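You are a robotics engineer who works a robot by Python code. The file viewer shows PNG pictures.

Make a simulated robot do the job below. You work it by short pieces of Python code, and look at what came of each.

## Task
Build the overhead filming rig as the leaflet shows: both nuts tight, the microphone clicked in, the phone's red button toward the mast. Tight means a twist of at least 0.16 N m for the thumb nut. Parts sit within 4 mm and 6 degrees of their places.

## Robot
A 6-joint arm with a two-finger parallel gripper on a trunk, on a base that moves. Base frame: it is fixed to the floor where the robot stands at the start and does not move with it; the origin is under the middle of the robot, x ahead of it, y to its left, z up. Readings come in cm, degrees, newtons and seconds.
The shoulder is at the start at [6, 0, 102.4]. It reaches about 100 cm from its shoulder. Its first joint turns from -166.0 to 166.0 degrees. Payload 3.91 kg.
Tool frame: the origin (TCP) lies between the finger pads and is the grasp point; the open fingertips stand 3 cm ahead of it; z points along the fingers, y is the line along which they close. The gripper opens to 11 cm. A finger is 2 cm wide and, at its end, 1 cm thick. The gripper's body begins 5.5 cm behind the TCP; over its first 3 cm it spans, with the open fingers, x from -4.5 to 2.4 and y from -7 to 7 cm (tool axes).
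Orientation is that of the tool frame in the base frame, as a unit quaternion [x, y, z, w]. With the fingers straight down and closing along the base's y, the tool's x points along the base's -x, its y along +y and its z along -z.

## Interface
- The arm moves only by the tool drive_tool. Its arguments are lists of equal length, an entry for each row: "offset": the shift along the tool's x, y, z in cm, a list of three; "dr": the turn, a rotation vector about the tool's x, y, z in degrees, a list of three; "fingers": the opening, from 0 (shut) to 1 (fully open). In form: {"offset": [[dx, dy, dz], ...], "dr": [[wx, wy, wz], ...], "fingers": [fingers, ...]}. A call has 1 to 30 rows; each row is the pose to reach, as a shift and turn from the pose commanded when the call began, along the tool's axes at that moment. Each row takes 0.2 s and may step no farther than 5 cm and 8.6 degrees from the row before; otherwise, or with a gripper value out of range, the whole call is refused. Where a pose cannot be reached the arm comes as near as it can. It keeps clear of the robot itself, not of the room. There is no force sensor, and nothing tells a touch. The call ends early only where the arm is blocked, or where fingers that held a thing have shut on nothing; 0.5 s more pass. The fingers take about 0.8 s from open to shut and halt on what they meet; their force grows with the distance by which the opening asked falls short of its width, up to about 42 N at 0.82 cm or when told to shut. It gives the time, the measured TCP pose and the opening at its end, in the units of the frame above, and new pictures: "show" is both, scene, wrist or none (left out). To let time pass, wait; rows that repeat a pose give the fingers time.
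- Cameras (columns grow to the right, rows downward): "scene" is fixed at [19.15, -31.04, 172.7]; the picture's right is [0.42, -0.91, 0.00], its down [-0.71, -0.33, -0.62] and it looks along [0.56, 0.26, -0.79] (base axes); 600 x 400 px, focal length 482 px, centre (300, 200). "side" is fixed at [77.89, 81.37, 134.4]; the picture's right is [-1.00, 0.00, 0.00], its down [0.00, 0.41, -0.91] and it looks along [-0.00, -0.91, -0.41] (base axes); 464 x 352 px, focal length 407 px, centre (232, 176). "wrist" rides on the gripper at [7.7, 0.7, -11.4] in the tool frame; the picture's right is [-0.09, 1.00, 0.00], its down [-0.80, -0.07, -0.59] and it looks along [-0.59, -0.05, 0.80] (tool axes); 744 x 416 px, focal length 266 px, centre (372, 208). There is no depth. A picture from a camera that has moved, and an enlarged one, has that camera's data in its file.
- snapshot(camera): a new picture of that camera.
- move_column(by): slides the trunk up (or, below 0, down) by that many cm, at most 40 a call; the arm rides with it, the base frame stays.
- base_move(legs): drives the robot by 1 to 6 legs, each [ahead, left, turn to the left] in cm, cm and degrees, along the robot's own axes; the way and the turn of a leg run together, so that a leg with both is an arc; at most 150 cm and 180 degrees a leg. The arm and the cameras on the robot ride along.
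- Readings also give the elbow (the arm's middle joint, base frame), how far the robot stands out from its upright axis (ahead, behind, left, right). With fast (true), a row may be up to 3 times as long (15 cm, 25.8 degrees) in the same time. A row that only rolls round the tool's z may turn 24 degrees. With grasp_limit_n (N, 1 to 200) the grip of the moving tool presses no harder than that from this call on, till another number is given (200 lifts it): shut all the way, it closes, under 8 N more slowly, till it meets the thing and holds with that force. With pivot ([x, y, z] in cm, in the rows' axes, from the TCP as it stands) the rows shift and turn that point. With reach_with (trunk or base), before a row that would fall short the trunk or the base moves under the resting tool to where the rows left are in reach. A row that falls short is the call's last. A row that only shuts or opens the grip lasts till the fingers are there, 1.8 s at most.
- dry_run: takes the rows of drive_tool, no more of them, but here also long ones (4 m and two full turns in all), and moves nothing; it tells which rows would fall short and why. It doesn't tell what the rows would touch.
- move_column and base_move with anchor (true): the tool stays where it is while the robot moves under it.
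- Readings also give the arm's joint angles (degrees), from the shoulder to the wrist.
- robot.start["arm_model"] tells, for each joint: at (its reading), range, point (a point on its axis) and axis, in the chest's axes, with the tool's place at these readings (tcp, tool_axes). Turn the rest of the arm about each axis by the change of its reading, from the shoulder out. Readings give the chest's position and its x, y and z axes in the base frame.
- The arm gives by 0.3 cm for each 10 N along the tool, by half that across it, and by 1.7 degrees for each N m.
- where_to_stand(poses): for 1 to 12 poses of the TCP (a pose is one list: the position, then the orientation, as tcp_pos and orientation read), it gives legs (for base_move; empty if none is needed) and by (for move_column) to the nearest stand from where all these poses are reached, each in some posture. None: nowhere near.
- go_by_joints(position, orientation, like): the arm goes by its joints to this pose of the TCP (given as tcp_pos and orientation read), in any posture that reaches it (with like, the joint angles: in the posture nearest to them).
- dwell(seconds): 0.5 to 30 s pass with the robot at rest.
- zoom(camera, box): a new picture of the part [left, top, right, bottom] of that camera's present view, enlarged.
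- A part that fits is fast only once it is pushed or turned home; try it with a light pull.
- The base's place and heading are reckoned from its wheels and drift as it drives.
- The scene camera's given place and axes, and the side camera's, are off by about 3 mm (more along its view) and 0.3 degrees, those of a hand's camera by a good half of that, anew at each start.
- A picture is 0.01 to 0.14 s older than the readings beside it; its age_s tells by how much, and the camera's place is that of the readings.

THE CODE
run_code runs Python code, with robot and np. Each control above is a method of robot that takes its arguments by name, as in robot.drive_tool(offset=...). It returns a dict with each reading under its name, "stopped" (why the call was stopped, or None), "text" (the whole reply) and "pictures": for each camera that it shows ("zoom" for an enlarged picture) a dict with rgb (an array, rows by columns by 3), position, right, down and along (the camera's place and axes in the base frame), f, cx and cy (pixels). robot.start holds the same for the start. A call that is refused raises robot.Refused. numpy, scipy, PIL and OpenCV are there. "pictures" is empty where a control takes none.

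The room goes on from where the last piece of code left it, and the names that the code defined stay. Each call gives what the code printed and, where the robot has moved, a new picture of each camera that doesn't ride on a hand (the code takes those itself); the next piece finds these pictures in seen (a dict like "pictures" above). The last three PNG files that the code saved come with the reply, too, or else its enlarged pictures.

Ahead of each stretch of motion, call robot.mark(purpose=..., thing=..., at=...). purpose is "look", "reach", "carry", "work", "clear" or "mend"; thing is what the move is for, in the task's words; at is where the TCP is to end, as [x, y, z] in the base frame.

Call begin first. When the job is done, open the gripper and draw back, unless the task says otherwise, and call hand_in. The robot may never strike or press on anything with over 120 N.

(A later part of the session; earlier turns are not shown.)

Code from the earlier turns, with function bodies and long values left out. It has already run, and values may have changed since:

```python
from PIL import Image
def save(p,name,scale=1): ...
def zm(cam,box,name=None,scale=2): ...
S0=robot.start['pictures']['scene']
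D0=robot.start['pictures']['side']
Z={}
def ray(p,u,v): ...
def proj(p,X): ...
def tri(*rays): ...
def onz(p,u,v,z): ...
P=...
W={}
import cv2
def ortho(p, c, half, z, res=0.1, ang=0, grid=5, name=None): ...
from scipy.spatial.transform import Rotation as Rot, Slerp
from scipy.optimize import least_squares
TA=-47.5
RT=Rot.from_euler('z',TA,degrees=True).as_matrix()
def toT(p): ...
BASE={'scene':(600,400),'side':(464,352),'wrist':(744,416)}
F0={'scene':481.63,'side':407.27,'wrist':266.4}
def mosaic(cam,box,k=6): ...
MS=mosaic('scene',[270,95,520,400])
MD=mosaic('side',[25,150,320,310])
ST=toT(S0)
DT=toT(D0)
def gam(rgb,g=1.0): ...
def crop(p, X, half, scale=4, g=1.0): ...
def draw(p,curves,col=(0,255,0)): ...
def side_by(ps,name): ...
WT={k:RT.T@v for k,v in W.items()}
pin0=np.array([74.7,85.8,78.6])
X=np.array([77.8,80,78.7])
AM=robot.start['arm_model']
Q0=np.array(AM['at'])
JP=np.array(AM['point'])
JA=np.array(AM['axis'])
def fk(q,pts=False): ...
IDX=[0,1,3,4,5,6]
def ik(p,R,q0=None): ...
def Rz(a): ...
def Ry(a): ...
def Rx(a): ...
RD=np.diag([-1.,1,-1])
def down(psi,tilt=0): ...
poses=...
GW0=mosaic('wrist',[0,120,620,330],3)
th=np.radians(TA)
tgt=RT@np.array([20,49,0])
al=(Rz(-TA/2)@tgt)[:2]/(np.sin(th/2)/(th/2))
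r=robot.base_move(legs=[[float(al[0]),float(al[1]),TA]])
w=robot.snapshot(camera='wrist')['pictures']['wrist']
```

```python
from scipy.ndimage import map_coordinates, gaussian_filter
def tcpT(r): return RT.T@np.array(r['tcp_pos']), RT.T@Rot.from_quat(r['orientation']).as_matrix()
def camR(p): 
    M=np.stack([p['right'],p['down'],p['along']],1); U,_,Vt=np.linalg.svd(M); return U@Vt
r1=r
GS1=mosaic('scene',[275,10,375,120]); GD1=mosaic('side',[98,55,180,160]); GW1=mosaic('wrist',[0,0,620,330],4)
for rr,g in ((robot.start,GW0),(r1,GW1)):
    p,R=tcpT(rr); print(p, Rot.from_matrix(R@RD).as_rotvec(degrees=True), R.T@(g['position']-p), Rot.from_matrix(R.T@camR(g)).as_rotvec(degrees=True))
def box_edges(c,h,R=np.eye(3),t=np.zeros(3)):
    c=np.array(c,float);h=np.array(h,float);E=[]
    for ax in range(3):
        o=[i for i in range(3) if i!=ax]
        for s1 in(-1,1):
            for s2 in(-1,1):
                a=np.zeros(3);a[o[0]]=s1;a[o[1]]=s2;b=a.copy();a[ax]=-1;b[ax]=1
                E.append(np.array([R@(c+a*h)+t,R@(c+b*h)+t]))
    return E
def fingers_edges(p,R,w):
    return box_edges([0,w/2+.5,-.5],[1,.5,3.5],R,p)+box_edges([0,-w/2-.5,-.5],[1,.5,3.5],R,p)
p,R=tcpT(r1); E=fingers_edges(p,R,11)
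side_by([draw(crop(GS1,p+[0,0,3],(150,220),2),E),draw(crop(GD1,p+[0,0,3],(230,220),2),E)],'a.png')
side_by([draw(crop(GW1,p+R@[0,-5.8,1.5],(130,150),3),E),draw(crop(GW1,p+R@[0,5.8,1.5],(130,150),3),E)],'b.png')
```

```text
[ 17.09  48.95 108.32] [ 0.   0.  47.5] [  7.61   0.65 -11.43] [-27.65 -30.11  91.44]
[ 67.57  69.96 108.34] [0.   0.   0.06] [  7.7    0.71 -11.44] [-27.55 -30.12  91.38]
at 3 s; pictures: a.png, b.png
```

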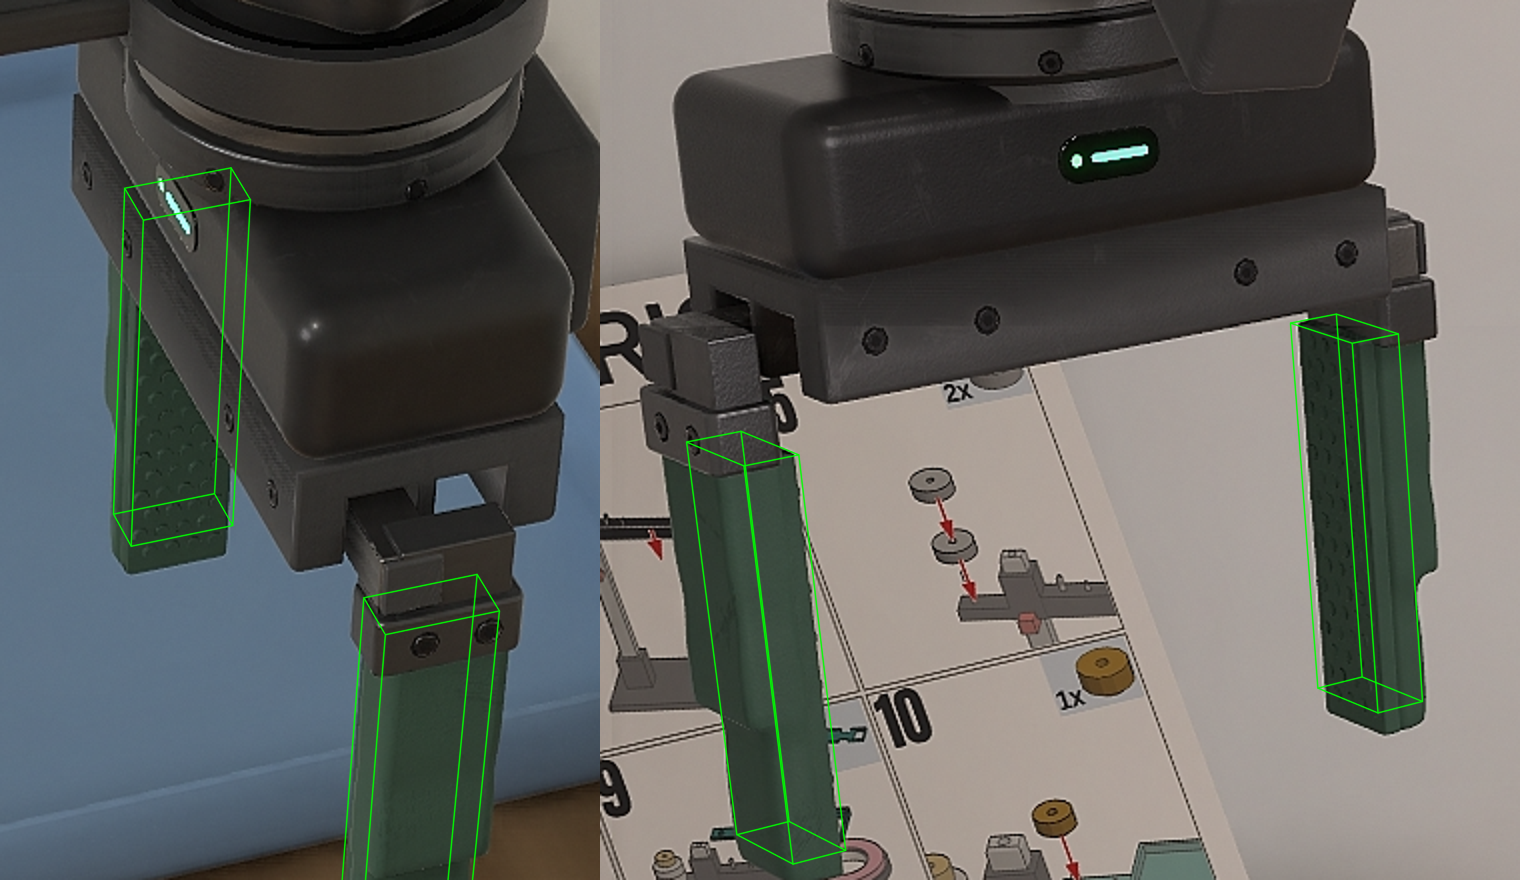

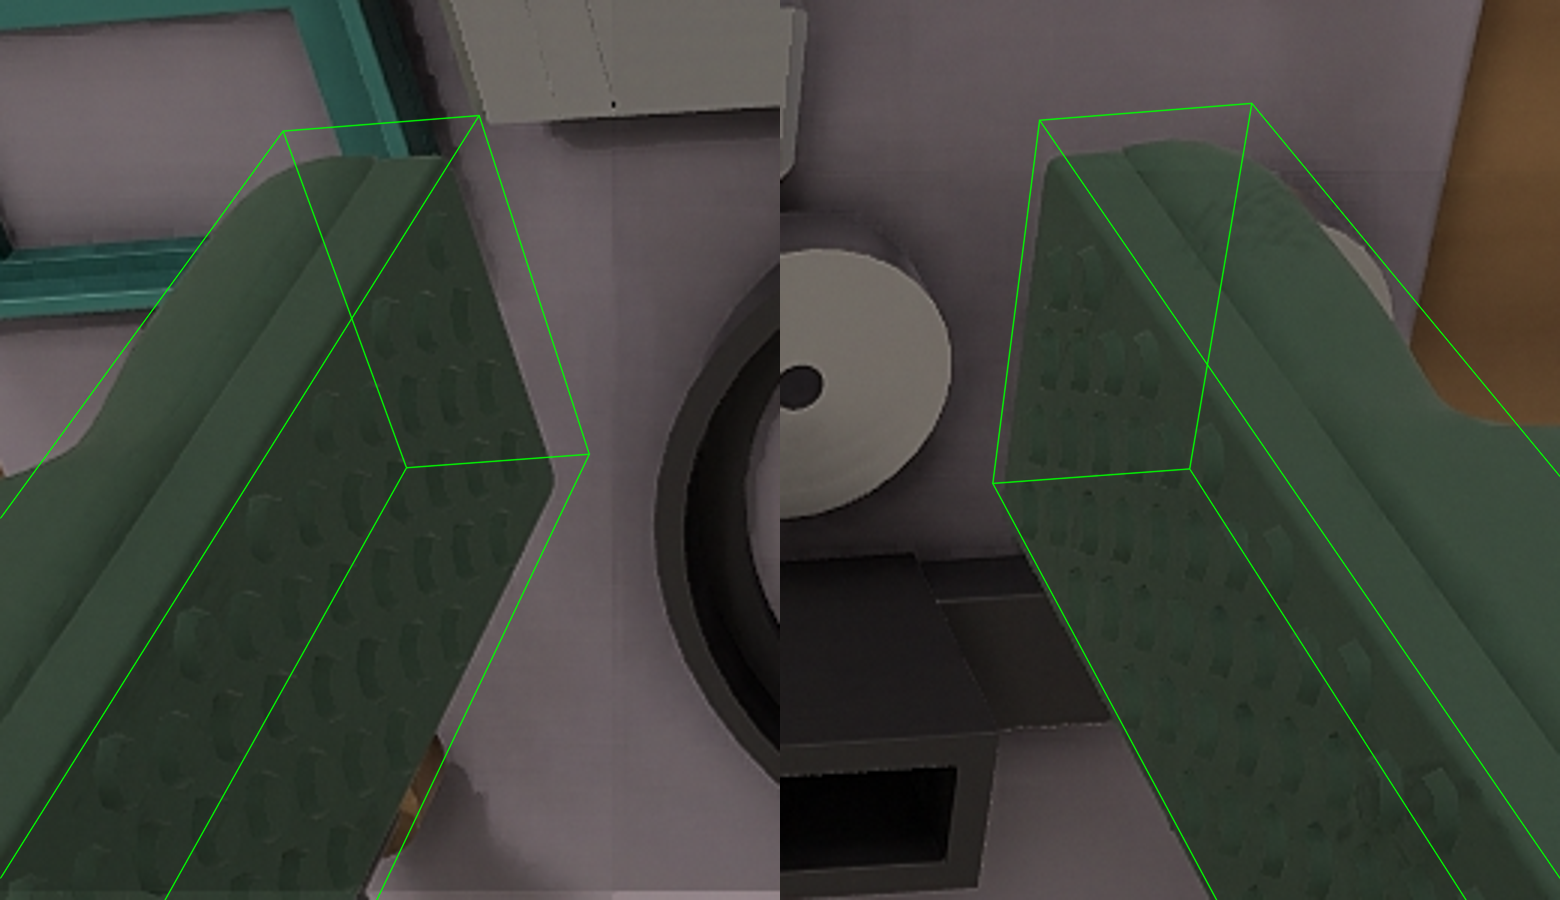

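```python
def uncrop(q,p,u,v):  # pixel in crop q -> normalised coords
    return np.array([(u-q['cx'])/q['f'],(v-q['cy'])/q['f']])
def nrm(q,u,v): return np.array([(u-q['cx'])/q['f'],(v-q['cy'])/q['f']])
p1,R1=tcpT(r1)
CM_t0=R1.T@(GW1['position']-p1); CM_R0=R1.T@camR(GW1)     # nominal mount (fixed reference)
def tool_from_cam(w):  # raw (uncorrected, T frame) wrist picture -> tool pose
    R=camR(w)@CM_R0.T; return w['position']-R@CM_t0,R
SHOT={0:tool_from_cam(GW0),1:tool_from_cam(GW1)}
OBS={}   # (cam,shot or None,feature)->(xy,sigma_rad)
for k,(a,u,v,b,u2,v2) in P.items():
    if k.startswith('stud') or k.startswith('peg'): continue
    OBS[('scene',None,k)]=(nrm(Z[a],u/2,v/2),4e-4); OBS[('side',None,k)]=(nrm(Z[b],u2/2.5,v2/2.5),4e-4)
wq=dict(cx=744,cy=416,f=266.4*2)
for k,uv in dict(redbtn=(532,89),dot_y=(564,167),dot_p=(578,222),w2=(889,338),nut1=(824,343),masthole=(634,305),cr_h1=(408,94),cr_h2=(426,138),lab_a=(143,290),lab_b=(177,340),lab_c=(93,340),lab_d=(55,290)).items():
    OBS[('wrist',1,k)]=(nrm(wq,*uv),3e-3)
for k,uv in {'T_s1':(1071,510),'T_s2':(910,519),'T_s3':(538,540),'T_s4':(393,548),'T_led':(777,707)}.items(): OBS[('wrist',None,k)]=(nrm(wq,*uv),3e-3)
cs=crop(GS1,p1+[0,0,3],(150,220),2); cd=crop(GD1,p1+[0,0,3],(230,220),2)
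for k,uv in {'T_s1':(87,177),'T_s2':(127,244),'T_s3':(229,417),'T_s4':(273,494),'T_led':(161,184),'T_f++':(129,575),'T_f-+':(226,553)}.items(): OBS[('scene',1,k)]=(nrm(cs,*uv),3e-4)
for k,uv in {'T_s1':(275,341),'T_s2':(387.5,319),'T_s3':(646,271),'T_s4':(747,252.5),'T_led':(476.5,161),'T_f+-':(789,735),'T_f--':(727,710)}.items(): OBS[('side',1,k)]=(nrm(cd,*uv),3e-4)
cl=crop(GW1,p1+R1@[0,-5.8,1.5],(130,150),3); cr=crop(GW1,p1+R1@[0,5.8,1.5],(130,150),3)
for k,q,uv in (('T_f+-',cl,(443,155)),('T_f--',cl,(556,482)),('T_f++',cr,(266,158)),('T_f-+',cr,(223,490))): OBS[('wrist',None,k)]=(nrm(q,*uv),1e-3)
for k,uv in {'T_s1':(343,350),'T_s2':(427,385),'T_s3':(634,472),'T_s4':(722,509),'T_led':(447,345),'T_f++':(538,567),'T_f-+':(597,499)}.items(): OBS[('scene',0,k)]=(nrm(Z['g2'],uv[0]/2,uv[1]/2),5e-4)
for k,uv in {'T_f+-':(719,557),'T_f--':(635,557)}.items(): OBS[('side',0,k)]=(nrm(Z['g1'],uv[0]/2.5,uv[1]/2.5),5e-4)
CAL={}
def rv(x): return Rot.from_rotvec(np.radians(x)).as_matrix()
def toolfeat(g):
    return {'T_s1':[g[0],g[1],g[3]],'T_s2':[g[0],g[2],g[3]],'T_s3':[g[0],-g[2],g[3]],'T_s4':[g[0],-g[1],g[3]],'T_led':g[4:7],
            'T_b1':[-g[0],g[1],g[3]],'T_b2':[-g[0],g[2],g[3]],'T_b3':[-g[0],-g[2],g[3]],'T_b4':[-g[0],-g[1],g[3]],
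            'T_f++':[g[7],g[8],g[9]],'T_f-+':[-g[7],g[8],g[9]],'T_f+-':[g[7],-g[8],g[9]],'T_f--':[-g[7],-g[8],g[9]]}
G0=np.array([2.2,4.7,2.5,-6.5,2.4,.7,-9,1,5.5,3.]); GSIG=np.array([5,5,5,5,5,5,5,.05,.04,.05])
FLAT=[['mat_a','mat_b','mat_c'],['lab_a','lab_b','lab_c','lab_d','sockbot_d'],['nut1','nut2'],['w1','w2'],['redbtn','dot_y','dot_p'],['cr_c1','cr_c2','cr_c3','cr_c4']]
def bundle(verbose=True,sp=0.04,sr=0.1):
    wf=sorted({k[2] for k in OBS if not k[2].startswith('T_')}); sh=sorted(SHOT)
    def unpack(x):
        C={'scene':(ST['position']+x[0:3],rv(x[3:6])@camR(ST)),'side':(DT['position']+x[6:9],rv(x[9:12])@camR(DT)),'mount':(CM_t0+x[12:15],rv(x[15:18])@CM_R0)}
        C['tf']={k:np.array(v) for k,v in toolfeat(x[18:28]).items()}; C['drift']=x[28:31]
        i=31; C['wf']={k:x[i+3*j:i+3*j+3] for j,k in enumerate(wf)}; i+=3*len(wf)
        C['sh']={}; C['shd']=x[i:].reshape(-1,6)
        c0=np.array([20,49,0]); Dr=lambda X:Rz(x[30])@(X-c0)+c0+[x[28],x[29],0]
        for j,s in enumerate(sh):
            d=C['shd'][j]; p,R=SHOT[s][0]+d[:3],rv(d[3:])@SHOT[s][1]
            if s==0: p,R=Dr(p),Rz(x[30])@R
            C['sh'][s]=(p,R)
        C['Dr']=Dr
        return C
    def res(x,info=False):
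        C=unpack(x); out=[]
        for (cam,s,k),(xy,sg) in OBS.items():
            if k.startswith('T_'):
                X=C['tf'][k]
                if cam!='wrist': X=C['sh'][s][0]+C['sh'][s][1]@X
            else:
                X=C['wf'][k]
                if cam=='wrist': X=C['sh'][s][1].T@(X-C['sh'][s][0])
            t,R=C['mount' if cam=='wrist' else cam]; Y=R.T@(X-t); out.append((Y[:2]/Y[2]-xy)/sg)
        if info: return dict(zip(OBS,out))
        out=[np.concatenate(out)]
        for cam,c in (('scene',ST),('side',DT)):
            out+=[(C[cam][0]-C['Dr'](c['position']))/0.3,Rot.from_matrix(C[cam][1]@(Rz(x[30])@camR(c)).T).as_rotvec(degrees=True)/0.25]
        out+=[x[12:15]/.15,x[15:18]/.2,(x[18:28]-G0)/GSIG,x[28:31]/1.0,(C['shd']/[sp,sp,sp,sr,sr,sr]).ravel()]
        for g in FLAT:
            z=np.array([C['wf'][k][2] for k in g if k in C['wf']]); out.append((z-z.mean())/0.02)
        return np.concatenate(out)
    x0=np.r_[np.zeros(18),G0,np.zeros(3),np.concatenate([WT[k] for k in wf]),np.zeros(6*len(sh))]
    s=least_squares(res,x0,loss='soft_l1',f_scale=2.0,max_nfev=25); C=unpack(s.x); CAL.update(C)
    for k in wf: WT[k]=C['wf'][k].copy()
    if verbose:
        sd=np.sqrt(np.diag(np.linalg.inv(s.jac.T@s.jac)))
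        print('scene',s.x[:6],'\nside',s.x[6:12],'\nmount',s.x[12:18],'+-',sd[12:18],'\ntool',s.x[18:28],'drift',s.x[28:31],'\nshots',C['shd'],'\nsd wf',sd[31:34])
        R_=res(s.x,True); print('rms',np.sqrt(np.mean(np.square(list(R_.values())))),{k:v.round(1).tolist() for k,v in R_.items() if abs(v).max()>2.5})
bundle()
print({k:WT[k].round(2).tolist() for k in WT if k in CAL['wf']})
```

```text
scene [ 0.17  0.46  0.27  0.08  0.14 -0.16] 
side [ 0.15 -0.17  0.16 -0.11 -0.07  0.1 ] 
mount [ 0.07  0.08  0.12 -0.04  0.08  0.06] +- [0.04 0.02 0.06 0.06 0.11 0.08] 
tool [ 2.32  4.6   2.52 -6.44  2.46  0.65 -8.84  0.96  5.59  3.  ] drift [0.03 0.24 0.06] 
shots [[-0.    0.    0.01 -0.01 -0.01  0.02]
 [-0.   -0.   -0.02 -0.02  0.    0.  ]] 
sd wf [0.1  0.08 0.12]
rms 0.5619532588679459 {('wrist', None, 'T_f-+'): [-0.5, 4.3]}
{'w1': [81.92, 87.06, 79.82], 'w2': [81.89, 81.06, 79.82], 'nut1': [81.87, 75.55, 80.0], 'slv_a': [85.41, 83.28, 83.37], 'slv_b': [88.11, 83.22, 83.35], 'slv_c': [88.09, 79.8, 83.35], 'slv_d': [85.48, 79.83, 83.33], 'beam_a': [85.58, 66.77, 80.76], 'mat_a': [93.78, 89.93, 78.47], 'masthole': [77.02, 60.41, 80.21], 'nut2': [84.29, 49.49, 80.0], 'redbtn': [61.91, 57.13, 80.32], 'dot_y': [66.56, 57.79, 80.31], 'dot_p': [70.24, 57.77, 80.31], 'cr_h1': [61.61, 48.51, 79.01], 'cr_h2': [64.19, 48.49, 79.03], 'cr_c1': [80.83, 52.36, 79.46], 'cr_c2': [80.79, 44.48, 79.45], 'cr_c3': [65.47, 44.6, 79.45], 'cr_c4': [65.38, 52.45, 79.45], 'mat_b': [93.48, 44.07, 78.46], 'mat_c': [58.67, 44.22, 78.45], 'sock_a': [74.29, 31.39, 84.14], 'sock_b': [77.47, 31.14, 84.08], 'sock_c': [77.12, 27.22, 84.1], 'sock_d': [73.97, 27.45, 84.15], 'lab_a': [72.81, 20.99, 79.18], 'lab_b': [77.28, 20.63, 79.18], 'lab_c': [76.71, 13.67, 79.19], 'lab_d': [72.25, 14.03, 79.18], 'sockbot_d':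 [74.04, 27.47, 79.18]}
at 3 s; pictures: none, as the robot has not moved
```

```python
def cor(p):
    q=dict(p); cam=p['cam']
    if p.get('cor'): p=dict(p,**p['raw'])
    q['raw']={k:p[k] for k in ('position','right','down','along')}
    if cam=='wrist':
        tp,tR=tool_from_cam(p); t,R=CAL['mount']; t=tp+tR@t; R=tR@R; q['tool']=(tp,tR)
    else: t,R=CAL[cam]
    q['position']=t; q['right'],q['down'],q['along']=R.T; q['cor']=True
    return q
def seg(a,b,n=12,trim=0.1):
    a=np.array(a,float);b=np.array(b,float); s=np.linspace(trim,1-trim,n)[:,None]; return a+(b-a)*s
def circ(c,r,a0=0,a1=360,n=36,R=np.eye(3)):
    a=np.radians(np.linspace(a0,a1,n)); return np.array(c)+r*np.stack([np.cos(a),np.sin(a),0*a],1)@R.T
def smooth(p):
    if '_sm' not in p or p['_sm'].shape!=p['rgb'].shape or p.get('_id')!=id(p['rgb']):
        p['_sm']=cv2.GaussianBlur(p['rgb'].astype(np.float32),(0,0),0.8); p['_id']=id(p['rgb'])
    return p['_sm']
def find_edges(p,C,win,pol=0):
    uv=proj(p,C); t=np.gradient(uv,axis=0); t/=np.linalg.norm(t,axis=1,keepdims=True)+1e-9; n=np.stack([-t[:,1],t[:,0]],1)
    s=np.arange(-win-1,win+1.01,0.25); sm=smooth(p); prof=0
    for k in (-1.5,0,1.5):
        Q=(uv[:,None,:]+k*t[:,None,:]+s[None,:,None]*n[:,None,:]-.5).astype(np.float32)
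        prof=prof+cv2.remap(sm,Q[...,0],Q[...,1],cv2.INTER_CUBIC,borderMode=cv2.BORDER_REPLICATE)/3
    d=prof[:,4:]-prof[:,:-4]; g=np.linalg.norm(d,axis=2); ss=s[2:-2]
    i=np.argmax(g*np.exp(-.5*(ss/(1.2*win))**2),1); ii=np.arange(len(i))
    for _ in range(3):
        ip=np.minimum(i+1,len(ss)-1); im=np.maximum(i-1,0); i=np.where(g[ii,ip]>g[ii,i],ip,np.where(g[ii,im]>g[ii,i],im,i))
    H,Wd=sm.shape[:2]
    ok=(i>0)&(i<len(ss)-1)&(g[ii,i]>2.0)&(uv[:,0]>2)&(uv[:,1]>2)&(uv[:,0]<Wd-2)&(uv[:,1]<H-2)
    return uv+ss[i][:,None]*n,n,ok*np.minimum(1,g[ii,i]/6)
def efit(model,x0,sig=None,wins=(6,4,2.5,2),verbose=True):
    # model(x)-> list of (pic, curve)
    x0=np.array(x0,float); x=x0.copy(); sig=np.full(len(x),10.) if sig is None else np.array(sig,float)
    for win in wins:
        T=[find_edges(p,C,win*p.get('ws',1)) for p,C in model(x)]
        def f(x): return np.concatenate([w*((proj(p,C)-e)*n).sum(1)/p.get('ws',1) for (p,C),(e,n,w) in zip(model(x),T)]+[(x-x0)/sig*0.5])
        s=least_squares(f,x,loss='cauchy',f_scale=max(0.6,win/5)); x=s.x
    r=s.fun[:-len(x)]; sd=np.sqrt(np.diag(np.linalg.pinv(s.jac.T@s.jac)))
    if verbose: print('fit',np.round(x,3).tolist(),'sd',np.round(sd,3).tolist(),'med',round(float(np.median(abs(r[r!=0]))),2),'used',int((r!=0).sum()),'/',len(r))
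    return x
def view(model,x,X,half=(100,100),scale=3,name='a.png',g=1.0,cm=None):
    ps=[];M=model(x) if callable(model) else model
    for p,_ in M:
        if not any(p is q for q in ps): ps.append(p)
    out=[]
    for p in ps:
        h,sc=half,scale
        if cm is not None:
            ppc=p['f']/((np.array(X)-p['position'])@p['along']); h=(int(cm[0]*ppc),int(cm[1]*ppc)); sc=min(1400/len(ps),620)/(2*h[0])
        out.append(draw(crop(p,X,h,sc,g),[C for q,C in M if q is p and C is not None]))
    side_by(out,name)
def rect(c,h,a,n=8):
    c=np.array(c,float); R=Rz(a); K=[c+R@[sx*h[0],sy*h[1],0] for sx,sy in((1,1),(-1,1),(-1,-1),(1,-1))]
    return [seg(K[i],K[(i+1)%4],n,.15) for i in range(4)]
# planar features: name->(kind,size,angle)
FE={'w1':('c',.36),'w2':('c',.36),'nut1':('c',.33),'nut2':('c',.33),'redbtn':('c',.62),'dot_y':('c',.42),'dot_p':('c',.42),'masthole':('r',(.43,.3),0),'lab':('r',(2.25,3.5),-4.6)}
WT['lab']=np.mean([WT['lab_'+k] for k in 'abcd'],0)
def measure_feats(p,shot,names):
    p=cor(p); cam=p['cam']; got=[]
    for k in names:
        X=WT[k]; uv=proj(p,X)[0]; H,Wd=p['rgb'].shape[:2]
        if not(10<uv[0]<Wd-10 and 10<uv[1]<H-10): continue
        F=FE[k]
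        if F[0]=='c': x=efit(lambda x:[(p,circ([x[0],x[1],X[2]],x[2]))],[X[0],X[1],F[1]],[1,1,.02],(5,3,2),False)
        else: x=efit(lambda x:[(p,c) for c in rect([x[0],x[1],X[2]],x[2:4],x[4])],[X[0],X[1],*F[1],F[2]],[1,1,.03,.03,1],(4,3,2),False)
        sg={'wrist':4e-4}.get(cam,1.2e-4)
        if k=='lab':
            for kk,(sx,sy) in zip('abcd',((-1,1),(1,1),(1,-1),(-1,-1))):
                OBS[(cam,shot,'lab_'+kk)]=(nrm(p,*proj(p,np.array([x[0],x[1],X[2]])+Rz(x[4])@[sx*x[2],sy*x[3],0])[0]),sg*1.3)
        else: OBS[(cam,shot,k)]=(nrm(p,*proj(p,[x[0],x[1],X[2]])[0]),sg)
        got.append((k,(x[:2]-X[:2]).round(2).tolist(),x[2:].round(2).tolist()))
    print(cam,got)
measure_feats(MS,None,FE); measure_feats(MD,None,FE); measure_feats(GW1,1,[k for k in FE if k!='w1'])
RX=np.array([[0,0,1],[1,0,0],[0,1,0]],float)
def measure_tool(p,shot,names=('T_s1','T_s2','T_s3','T_s4'),wins=(4,3,2)):
    p=cor(p); cam=p['cam']; tp,tR=p['tool'] if cam=='wrist' else CAL['sh'].get(shot,SHOT[shot]); got=[]
    for k in names:
        X=CAL['tf'][k]
        x=efit(lambda x:[(p,circ(tp+tR@[X[0],x[0],x[1]],x[2],R=tR@RX))],[X[1],X[2],.22],[1,1,.02],(12,6,3) if cam=='wrist' else wins,False)
        OBS[(cam,shot,k)]=(nrm(p,*proj(p,tp+tR@[X[0],x[0],x[1]])[0]),{'wrist':2e-3}.get(cam,2e-4)); got.append((k,(x[:2]-X[1:]).round(2).tolist(),round(x[2],2)))
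    print(cam,got)
measure_tool(GW1,None); measure_tool(GD1,1)
del OBS[('wrist',None,'T_f-+')]
bundle()
```

```text
scene [('w1', [-0.02, -0.02], [0.34]), ('w2', [-0.01, -0.03], [0.34]), ('nut1', [-0.01, -0.01], [0.31]), ('nut2', [-0.01, -0.03], [0.31]), ('redbtn', [-0.01, 0.0], [0.62]), ('dot_y', [-0.01, -0.02], [0.42]), ('dot_p', [-0.02, -0.02], [0.41]), ('masthole', [0.0, -0.03], [0.42, 0.28, -0.27]), ('lab', [-0.0, -0.0], [2.25, 3.5, -4.48])]
side [('w1', [-0.03, 0.02], [0.34]), ('w2', [-0.01, 0.01], [0.34]), ('nut1', [-0.0, 0.01], [0.31]), ('nut2', [-0.03, 0.02], [0.3]), ('redbtn', [0.01, -0.01], [0.61]), ('dot_y', [0.02, -0.02], [0.41]), ('dot_p', [-0.01, -0.01], [0.4]), ('masthole', [-0.01, 0.02], [0.4, 0.28, -0.03]), ('lab', [0.01, 0.03], [2.25, 3.5, -4.54])]
wrist [('w2', [0.06, 0.04], [0.34]), ('nut1', [0.06, 0.04], [0.31]), ('nut2', [0.03, -0.16], [0.51]), ('redbtn', [0.02, 0.02], [0.62]), ('dot_y', [0.03, -0.01], [0.42]), ('dot_p', [0.02, 0.0], [0.41]), ('masthole', [0.05, 0.01], [0.42, 0.28, -0.33]), ('lab', [0.04, -0.0], [2.26, 3.5, -4.6])]
wrist [('T_s1', [-0.01, -0.03], np.float64(0.23)), ('T_s2', [0.0, -0.02], np.float64(0.23)), ('T_s3', [0.0, -0.0], np.float64(0.24)), ('T_s4', [0.01, -0.0], np.float64(0.23))]
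side [('T_s1', [0.0, 0.01], np.float64(0.23)), ('T_s2', [0.01, 0.01], np.float64(0.23)), ('T_s3', [0.01, 0.01], np.float64(0.23)), ('T_s4', [0.01, 0.01], np.float64(0.23))]
scene [ 0.38  0.37  0.23  0.11  0.17 -0.04] 
side [ 0.1  -0.24  0.13 -0.14 -0.08  0.17] 
mount [ 0.06  0.07  0.14 -0.02  0.13 -0.05] +- [0.03 0.01 0.06 0.05 0.09 0.07] 
tool [ 2.3   4.6   2.52 -6.41  2.44  0.65 -8.82  0.97  5.58  2.99] drift [0.08 0.15 0.16] 
shots [[-0.01  0.    0.01 -0.   -0.01  0.02]
 [-0.   -0.   -0.02 -0.04  0.02 -0.  ]] 
sd wf [0.09 0.07 0.12]
rms 0.6381255132842703 {('side', None, 'cr_c4'): [-1.9, -2.6], ('wrist', 1, 'nut2'): [6.4, -0.1]}
at 3 s; pictures: none, as the robot has not moved
```

```python
del OBS[('wrist',1,'nut2')]
bundle(False)
ms,md,w1=cor(MS),cor(MD),cor(GW1)
def m_mast(x,pics):
    c=np.array(x[:3]); R=Rz(x[3]); hw,hl=x[4],x[5]; out=[]
    L=lambda a,b,n=24:seg(c+R@a,c+R@b,n,.05)
    for p in pics:
        out+=[(p,L([hw,-8,0],[hw,hl-.5,0])),(p,L([-hw,-4,0],[-hw,hl-.5,0]))]
        out+=[(p,e) for e in rect(c+R@[0,x[6],0],(.42,.28),x[3],4)]
        if p['cam']=='side': out+=[(p,L([-hw,hl-.3,0],[hw,hl-.3,0],8))]
        if p['cam']=='scene': out+=[(p,L([-hw+.2,-hl,-.15],[hw-.2,-hl,-.15],8)),(p,circ(c+R@[0,-hl,-x[7]],x[8],R=R@Rx(90)))]
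    return out
xm=efit(lambda x:m_mast(x,[ms,md,w1]),[77.1,67,80.2,-.9,1.2,13.6,-6.6,.85,.42],wins=(8,5,3,2))
view(lambda x:m_mast(x,[ms,md,w1]),xm,[77,56,80],cm=(4,4),name='a.png')
def m_sock(x,pics):
    c=np.array(x[:3]);out=[]
    for p in pics:
        out+=[(p,e) for e in rect(c,x[4:6],x[3])+rect(c,x[6:8],x[3])]
        out+=[(p,e) for e in rect(c+Rz(x[3])@[0,x[8],x[9]],(2.25,3.5),x[3])]
    return out
xs=efit(lambda x:m_sock(x,[ms,md,w1]),[75.72,29.3,84.15,-4.55,1.6,2.0,.85,1.25,-12,-5],wins=(4,3,2))
view(lambda x:m_sock(x,[ms,md,w1]),xs,xs[:3],cm=(3.5,3),name='b.png',g=.6)
print({k:WT[k].round(2).tolist() for k in ('mat_a','mat_b','mat_c','masthole','w1','lab_a')})
```

```text
fit [77.163, 67.241, 80.175, -0.857, 1.212, 13.54, -6.809, 0.798, 0.406] sd [0.007, 0.012, 0.011, 0.035, 0.005, 0.014, 0.017, 0.026, 0.009] med 0.23 used 244 / 244
fit [75.787, 29.316, 84.152, -4.36, 1.604, 1.993, 0.815, 1.223, -11.998, -4.973] sd [0.007, 0.006, 0.007, 0.053, 0.01, 0.008, 0.007, 0.008, 0.01, 0.013] med 0.23 used 288 / 288
{'mat_a': [93.73, 89.98, 78.47], 'mat_b': [93.52, 44.11, 78.47], 'mat_c': [58.72, 44.2, 78.46], 'masthole': [77.06, 60.42, 80.18], 'w1': [81.88, 87.1, 79.8], 'lab_a': [72.89, 21.01, 79.2]}
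at 3 s; pictures: a.png, b.png
```

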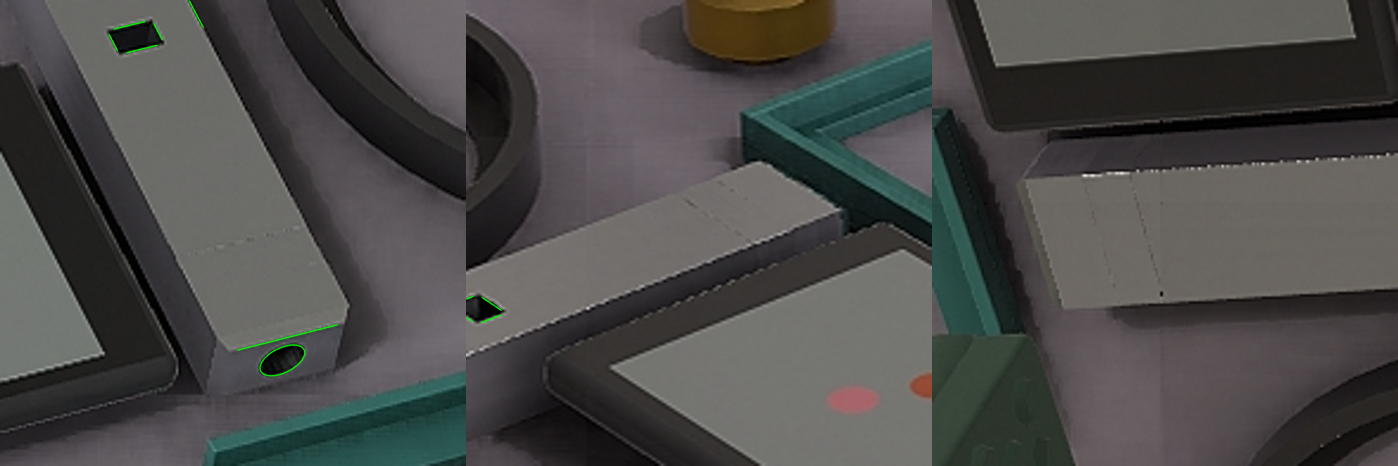

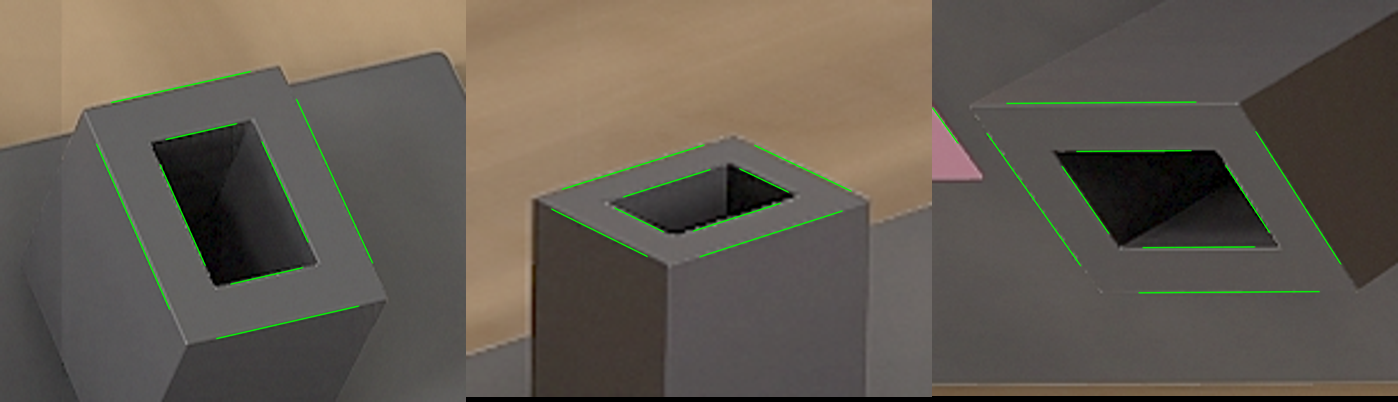

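```python
class St: pass
S=St(); S.p,S.R=SHOT[1][0].copy(),SHOT[1][1].copy(); S.w=11.0; S.log=[]
def ang(R): return np.linalg.norm(Rot.from_matrix(R).as_rotvec(degrees=True))
def plan(wps,v=4.2,wv=7.8,blend=1.0):
    # wps: list of (p,R,w[,v]); returns list of (p,R,w)
    K=[(S.p,S.R,S.w)];T=[0]
    for wp in wps:
        p=K[-1][0] if wp[0] is None else np.array(wp[0],float); R=K[-1][1] if wp[1] is None else wp[1]; w=K[-1][2] if wp[2] is None else wp[2]
        vv=wp[3] if len(wp)>3 else v
        T.append(T[-1]+max(np.linalg.norm(p-K[-1][0])/vv,ang(R@K[-1][1].T)/wv,1e-3)); K.append((p,R,w))
    T=np.array(T); b=blend if T[-1]>1.5 else 0
    n=max(1,int(np.ceil(T[-1]+2*b-1e-6))); sl=Slerp(T,Rot.from_matrix([k[1] for k in K])); Pp=np.array([k[0] for k in K]); out=[]
    for t in np.linspace(-b,T[-1]+b,n+1)[1:]:
        ts=np.clip(t+np.linspace(-b,b,9),0,T[-1])
        out.append((np.array([np.interp(ts,T,Pp[:,i]).mean() for i in range(3)]),sl(ts).mean().as_matrix(),float(np.interp(ts,T,[k[2] for k in K]).mean())))
    out[-1]=K[-1]
    return out
def rows_of(seq):
    return dict(offset=[(S.R.T@(p-S.p)).tolist() for p,R,w in seq],dr=[Rot.from_matrix(S.R.T@R).as_rotvec(degrees=True).tolist() for p,R,w in seq],fingers=[float(np.clip(w/11,0,1)) for p,R,w in seq])
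def report(r):
    p,R=tcpT(r); S.r=r
    print('t',r['time_s'],'tcp',p,'err',p-S.p,'rot err',Rot.from_matrix(R@S.R.T).as_rotvec(degrees=True),'w',r['width'],'j',r['joint angles'],'STOP: '+str(r['stopped']) if r['stopped'] else '')
def run(seq,quiet=False,**kw):
    nch=int(np.ceil(len(seq)/30)); m=int(np.ceil(len(seq)/nch))
    for i in range(0,len(seq),m):
        ch=seq[i:i+m]; r=robot.drive_tool(**rows_of(ch),**kw); S.p,S.R,S.w=ch[-1][0].copy(),ch[-1][1].copy(),ch[-1][2]; S.r=r
        if r['stopped']:
            report(r); print(r['text']); S.p,S.R=tcpT(r); raise RuntimeError('stopped')
    if not quiet: report(r)
    return r
def go(*wps,v=4.2,wv=7.8,blend=1.0,**kw): return run(plan(wps,v,wv,blend),**kw)
def dry(*wps):
    seq=plan(wps); seq=seq[::-1][::int(np.ceil(len(seq)/30))][::-1]; print(robot.dry_run(**rows_of(seq))['text'])
def grip(w,**kw): return run([(S.p,S.R,w)],**kw)
def mark(purpose,thing,p): robot.mark(purpose=purpose,thing=thing,at=(RT@np.array(p,float)).round(1).tolist())
def wshot(box=(150,0,600,250),k=3):
    w=mosaic('wrist',box,k); p,R=tool_from_cam(w)
    print('cam-tool',p,'err',(p-S.p).round(3).tolist(),'rot',Rot.from_matrix(R@S.R.T).as_rotvec(degrees=True)); return w
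def fshot(cam,pts,m=2.0):
    base={'scene':ST,'side':DT}[cam]; c=cor(dict(base,cam=cam)); pts=np.atleast_2d(pts); uv=proj(c,pts)
    mm=m*c['f']/((pts[0]-c['position'])@c['along']); lo=np.floor(uv.min(0)-mm); hi=np.ceil(uv.max(0)+mm)
    return cor(mosaic(cam,[lo[0],lo[1],hi[0],hi[1]]))
MAT=78.58
Rm=down(-90-0.86); pm=np.array([77.16,67.24,MAT+3.2])
dry((pm+[0,0,5],Rm,5.0))
mark('reach','mast',pm)
r=go((pm+[0,0,9],Rm,5.0),(pm+[0,0,4],Rm,5.0))
W2=wshot((100,0,650,250),3); tp,tR=tool_from_cam(W2)
S2=fshot('scene',[tp+[0,0,-4],tp+[0,0,10]],7); D2=fshot('side',[tp+[0,0,-4],tp+[0,0,10]],7)
E=fingers_edges(tp,tR,r['width'])+[circ(tp+tR@CAL['tf'][k],.23,R=tR@RX) for k in CAL['tf'] if k[2] in 'sb']
side_by([draw(S2,E),draw(D2,E)],'a.png')
w=cor(W2); save(draw(w,[c for _,c in m_mast(xm,[w])]),'b.png',.8)
```

```text
every row is in reach
t 7.3 tcp [77.15 67.23 85.75] err [-0.01 -0.01 -0.03] rot err [0.  0.  0.2] w 5.07 j [-25.8, 50.1, 0.0, 81.0, 0.1, 48.9, 116.5] 
cam-tool [77.06 67.15 85.83] err [-0.102, -0.089, 0.055] rot [-0.03  0.01  0.12]
at 7 s; pictures: scene, side, a.png, b.png
```

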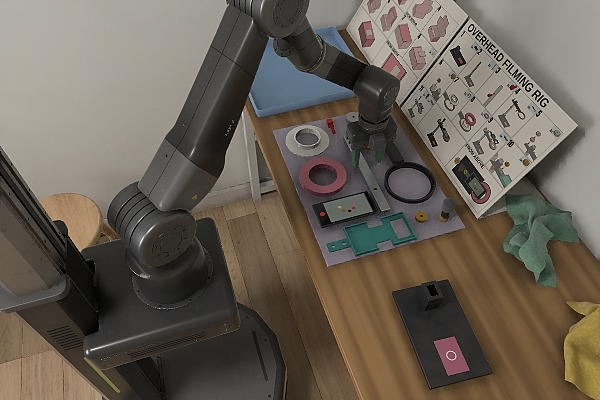

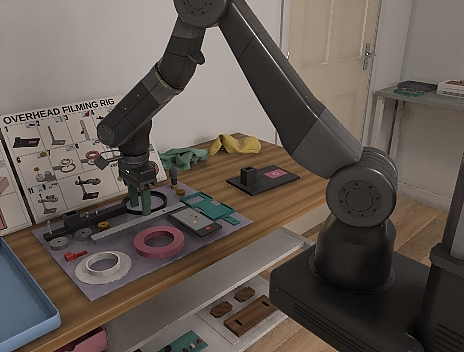

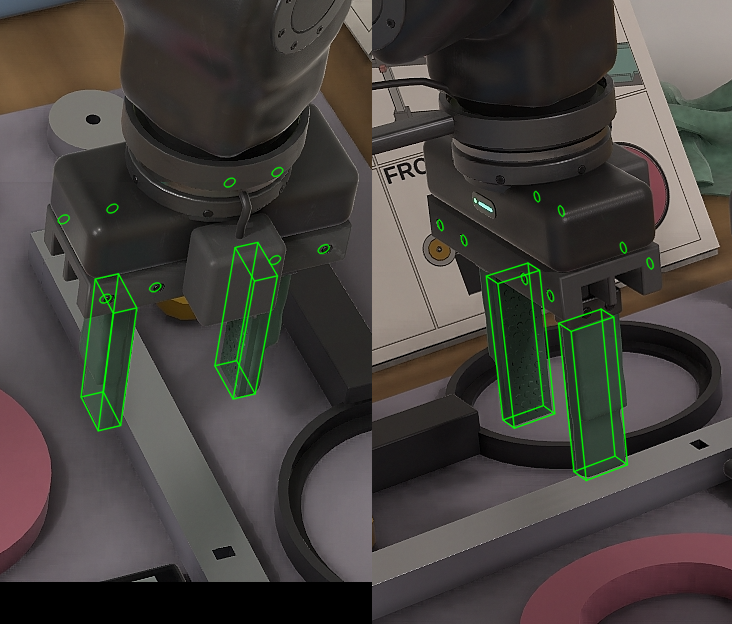

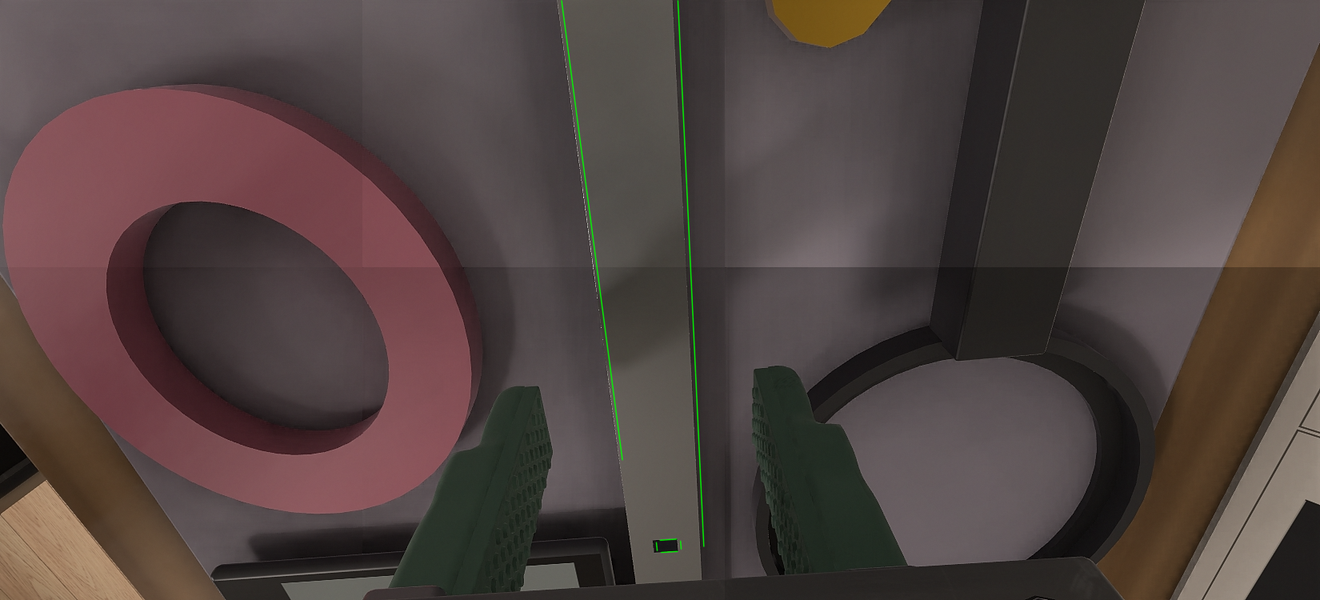

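```python
def cor(p):
    q=dict(p); cam=p['cam']
    if cam=='wrist':
        tp,tR=p['tool'] if 'tool' in p else tool_from_cam(p); t,R=CAL['mount']; t=tp+tR@t; R=tR@R; q['tool']=(tp,tR)
    else: t,R=CAL[cam]
    q['position']=t; q['right'],q['down'],q['along']=R.T
    return q
def wshot(box=(150,0,600,250),k=3):
    w=mosaic('wrist',box,k); p,R=tool_from_cam(w)
    print('cam-tool err',(p-S.p).round(2).tolist(),'rot',Rot.from_matrix(R@S.R.T).as_rotvec(degrees=True)); w['tool']=(S.p.copy(),S.R.copy()); return cor(w)
def intool(w): return cor(dict(w,tool=(np.zeros(3),np.eye(3))))
W2['tool']=(S.p.copy(),S.R.copy()); SHOT[2]=W2['tool']
measure_feats(W2,2,['masthole']); measure_tool(S2,2,['T_b1','T_b3','T_b4']); measure_tool(D2,2,['T_s1','T_s2','T_s3','T_s4'])
w=cor(W2)
def m_ring(x,pics): return [(p,c) for p in pics for c in (circ(x[:3],x[3]),circ(x[:3],x[4]))]
xr=efit(lambda x:m_ring(x,[ms,md,w1]),[66.2,69,80.2,6.0,3.7],wins=(10,6,3,2))
WT['ring']=xr[:3].copy(); FE['ring']=('c',xr[4])
measure_feats(MS,None,['ring']); measure_feats(MD,None,['ring']); measure_feats(GW1,1,['ring']); measure_feats(W2,2,['ring'])
bundle(sp=.03,sr=.07)
ms,md,w1,w=cor(MS),cor(MD),cor(GW1),cor(W2)
xm=efit(lambda x:m_mast(x,[ms,md,w1]),xm,wins=(5,3,2))
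efit(lambda x:m_mast(x,[w]),xm,[1,1,1,1,.001,.001,.001,.001,.001],wins=(5,3,2))
xs=efit(lambda x:m_sock(x,[ms,md,w1]),xs,wins=(4,3,2))
```

```text
wrist [('masthole', [-0.02, 0.17], [0.42, 0.28, -0.15])]
scene [('T_b1', [0.1, 0.07], np.float64(0.23)), ('T_b3', [0.1, 0.09], np.float64(0.22)), ('T_b4', [0.12, 0.13], np.float64(0.23))]
side [('T_s1', [-0.01, -0.05], np.float64(0.01)), ('T_s2', [-0.15, -0.16], np.float64(0.14)), ('T_s3', [-0.24, -0.15], np.float64(0.19)), ('T_s4', [-0.26, -0.14], np.float64(0.17))]
fit [66.242, 68.929, 80.2, 6.001, 3.67] sd [0.006, 0.006, 0.008, 0.006, 0.005] med 0.23 used 210 / 216
scene [('ring', [-0.01, -0.01], [3.67])]
side [('ring', [-0.0, -0.02], [3.67])]
wrist [('ring', [0.01, 0.01], [3.67])]
wrist [('ring', [0.06, 0.16], [3.65])]
scene [ 0.11  0.38  0.28  0.12  0.13 -0.16] 
side [ 0.02 -0.01  0.19 -0.1  -0.09  0.08] 
mount [ 0.09  0.07  0.12 -0.02  0.06 -0.01] +- [0.02 0.01 0.05 0.04 0.06 0.06] 
tool [ 2.32  4.61  2.53 -6.43  2.47  0.65 -8.84  0.98  5.59  3.  ] drift [-0.05  0.26  0.04] 
shots [[-0.    0.   -0.   -0.01  0.01  0.  ]
 [-0.01  0.06 -0.02  0.01  0.05 -0.07]
 [ 0.01 -0.06  0.02 -0.02  0.04  0.14]] 
sd wf [0.06 0.06 0.08]
rms 0.5268631532399137 {('side', None, 'cr_c4'): [-1.9, -2.6], ('side', 2, 'T_s1'): [2.7, -0.7]}
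fit [77.18, 67.293, 80.136, -1.024, 1.219, 13.55, -6.842, 0.809, 0.406] sd [0.011, 0.013, 0.013, 0.045, 0.008, 0.015, 0.026, 0.029, 0.01] med 0.26 used 244 / 244
fit [77.141, 67.257, 79.987, -1.067, 1.219, 13.55, -6.842, 0.809, 0.406] sd [0.005, 0.056, 0.064, 0.046, 0.002, 0.002, 0.002, 0.002, 0.002] med 0.22 used 53 / 64
fit [75.691, 29.305, 84.135, -4.506, 1.6, 1.99, 0.81, 1.227, -12.017, -4.965] sd [0.01, 0.007, 0.011, 0.07, 0.011, 0.009, 0.01, 0.01, 0.012, 0.019] med 0.41 used 259 / 288
at 7 s; pictures: none, as the robot has not moved
```

```python
for k in ['T_s1','T_s2','T_s3','T_s4']: OBS.pop(('side',2,k),None)
tp,tR=SHOT[2]
s2,d2=cor(S2),cor(D2)
c1=crop(s2,tp+[0,0,1.5],(170,120),4,.6); c2=crop(d2,tp+[0,0,3],(125,160),3.2,.6)
save(c1,'a.png'); save(c2,'b.png')
for k in CAL['tf']:
    if k[2] in 'sbl': print(k,proj(c1,tp+tR@CAL['tf'][k])[0],proj(c2,tp+tR@CAL['tf'][k])[0])
for sx in (1,-1):
    for sy in (1,-1):
        X=tp+tR@[sx*.97,sy*(5.07/2+.08),3]; print(sx,sy,proj(c1,X)[0],proj(c2,X)[0])
```

```text
T_s1 [1073.4  -115.56] [ 45.21 218.96]
T_s2 [882.53 -73.34] [120.91 267.5 ]
T_s3 [412.97  30.52] [314.16 391.41]
T_s4 [217.85  73.68] [397.55 444.88]
T_led [ 730.2  -223.66] [160.81 144.79]
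T_b1 [1259.74  194.16] [355.95 126.87]
T_b2 [1064.88  238.41] [433.82 172.87]
T_b3 [585.39 347.3 ] [632.36 290.16]
T_b4 [386.08 392.56] [717.92 340.7 ]
1 1 [830.59 660.8 ] [282.22 865.12]
1 -1 [371.17 767.96] [ 478.54 1008.01]
-1 1 [901.3  789.44] [407.72 820.17]
-1 -1 [438.07 898.61] [606.11 959.92]
at 7 s; pictures: a.png, b.png
```

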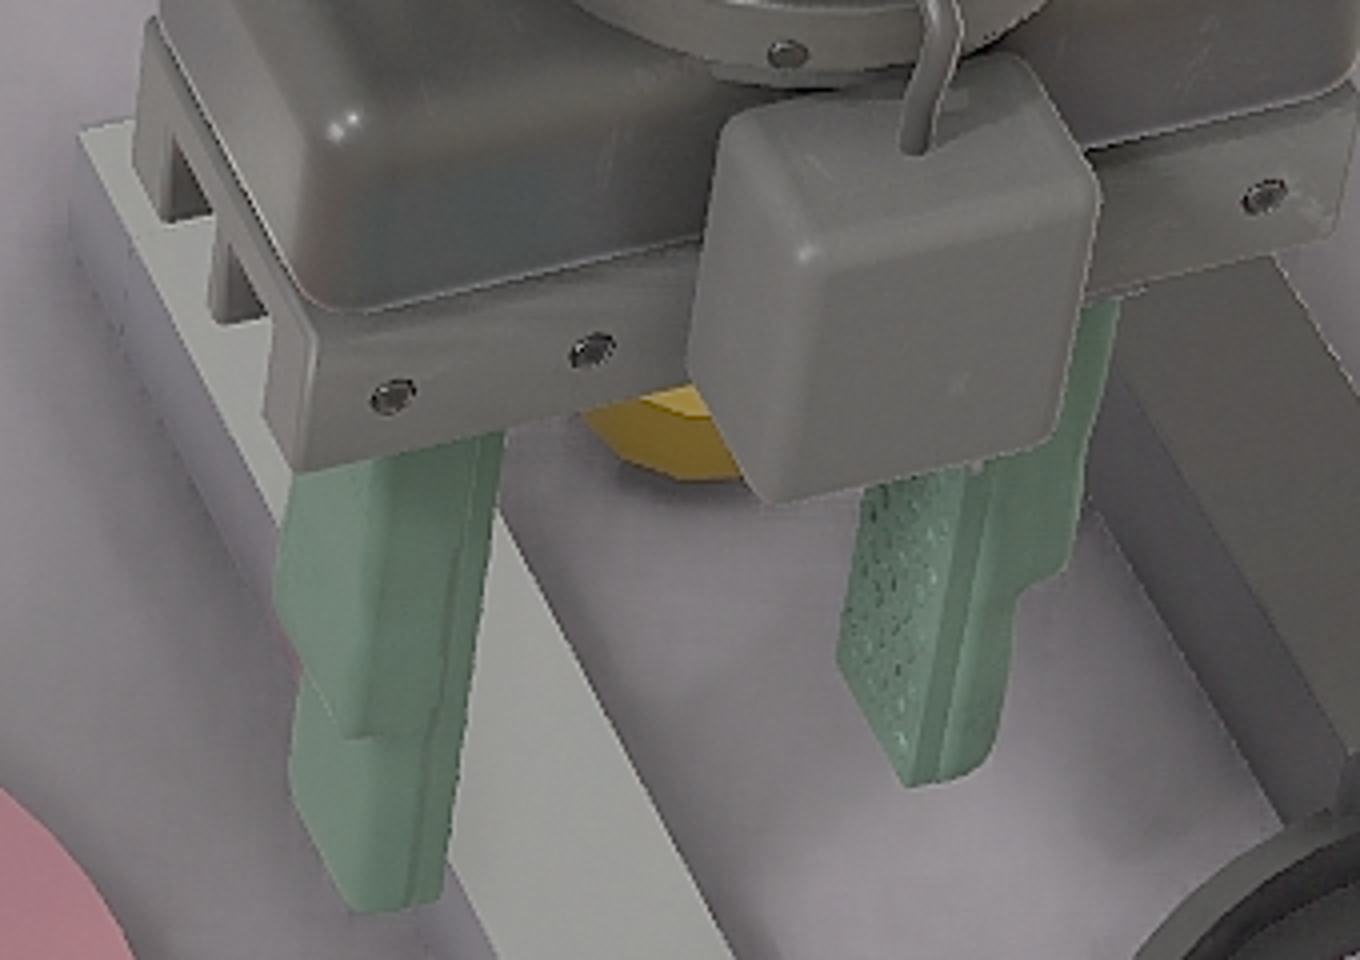

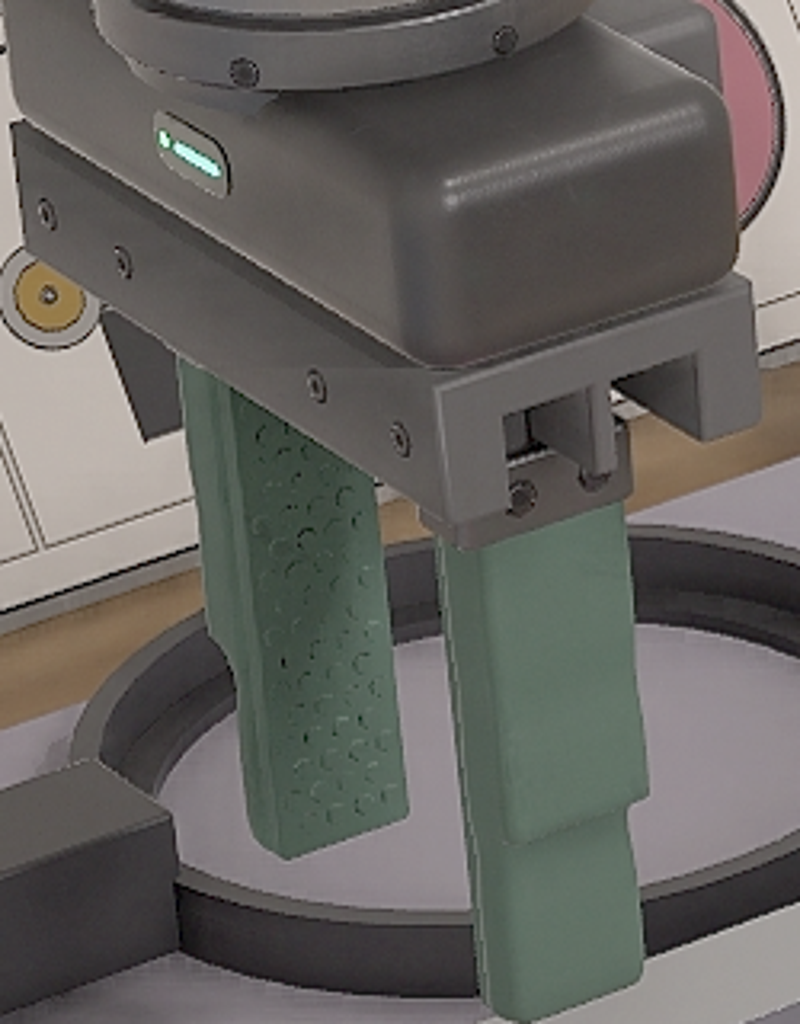

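```python
for k,uv in {'T_s1':(47,214),'T_s2':(123,262),'T_s3':(317,385),'T_s4':(401,439),'T_led':(164,139)}.items(): OBS[('side',2,k)]=(nrm(c2,*uv),2e-4)
bundle(sp=.06,sr=.12)
ms,md,w1,w=cor(MS),cor(MD),cor(dict(GW1,tool=CAL['sh'][1])),cor(W2)
xm=efit(lambda x:m_mast(x,[ms,md,w1]),xm,wins=(5,3,2))
xs=efit(lambda x:m_sock(x,[ms,md,w1]),xs,wins=(4,3,2))
pm=np.array([77.14,67.28,81.72]); Rm=down(-91.05)
mark('reach','mast',pm)
go((pm,Rm,3.6),v=2.5,blend=.5)
r=grip(0)
W3=wshot((250,0,500,245),3); save(W3,'a.png',1)
```

```text
scene [ 0.17  0.42  0.3   0.08  0.13 -0.12] 
side [ 0.02 -0.06  0.14 -0.13 -0.08  0.11] 
mount [ 0.1   0.07  0.13 -0.03  0.05 -0.05] +- [0.03 0.01 0.06 0.04 0.07 0.06] 
tool [ 2.33  4.6   2.53 -6.43  2.48  0.65 -8.84  0.98  5.59  3.  ] drift [-0.01  0.25  0.08] 
shots [[-0.01  0.   -0.01 -0.03  0.03  0.02]
 [-0.01  0.06 -0.04 -0.04  0.08 -0.07]
 [ 0.01 -0.07  0.03  0.04  0.04  0.12]] 
sd wf [0.08 0.07 0.09]
rms 0.43692579965533185 {('side', None, 'cr_c4'): [-1.9, -2.7]}
fit [77.148, 67.283, 80.134, -0.922, 1.213, 13.557, -6.823, 0.795, 0.406] sd [0.007, 0.012, 0.011, 0.035, 0.005, 0.013, 0.016, 0.026, 0.01] med 0.03 used 244 / 244
fit [75.722, 29.317, 84.12, -4.44, 1.604, 1.995, 0.817, 1.225, -12.012, -4.972] sd [0.007, 0.006, 0.007, 0.053, 0.01, 0.008, 0.007, 0.008, 0.01, 0.012] med 0.23 used 288 / 288
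t 8.3 tcp [77.13 67.29 81.72] err [-0.01  0.01  0.  ] rot err [-0.06  0.15 -0.23] w 3.58 j [-25.9, 54.4, 0.0, 81.2, 0.0, 44.5, 117.1] 
t 9.1 tcp [77.04 67.24 81.78] err [-0.1  -0.04  0.06] rot err [-0.02  0.26 -0.23] w 2.3 j [-25.9, 54.3, 0.0, 81.3, 0.0, 44.5, 117.1] 
cam-tool err [0.09, 0.05, 0.09] rot [-0.07  0.09 -0.2 ]
at 9 s; pictures: scene, side, a.png
```

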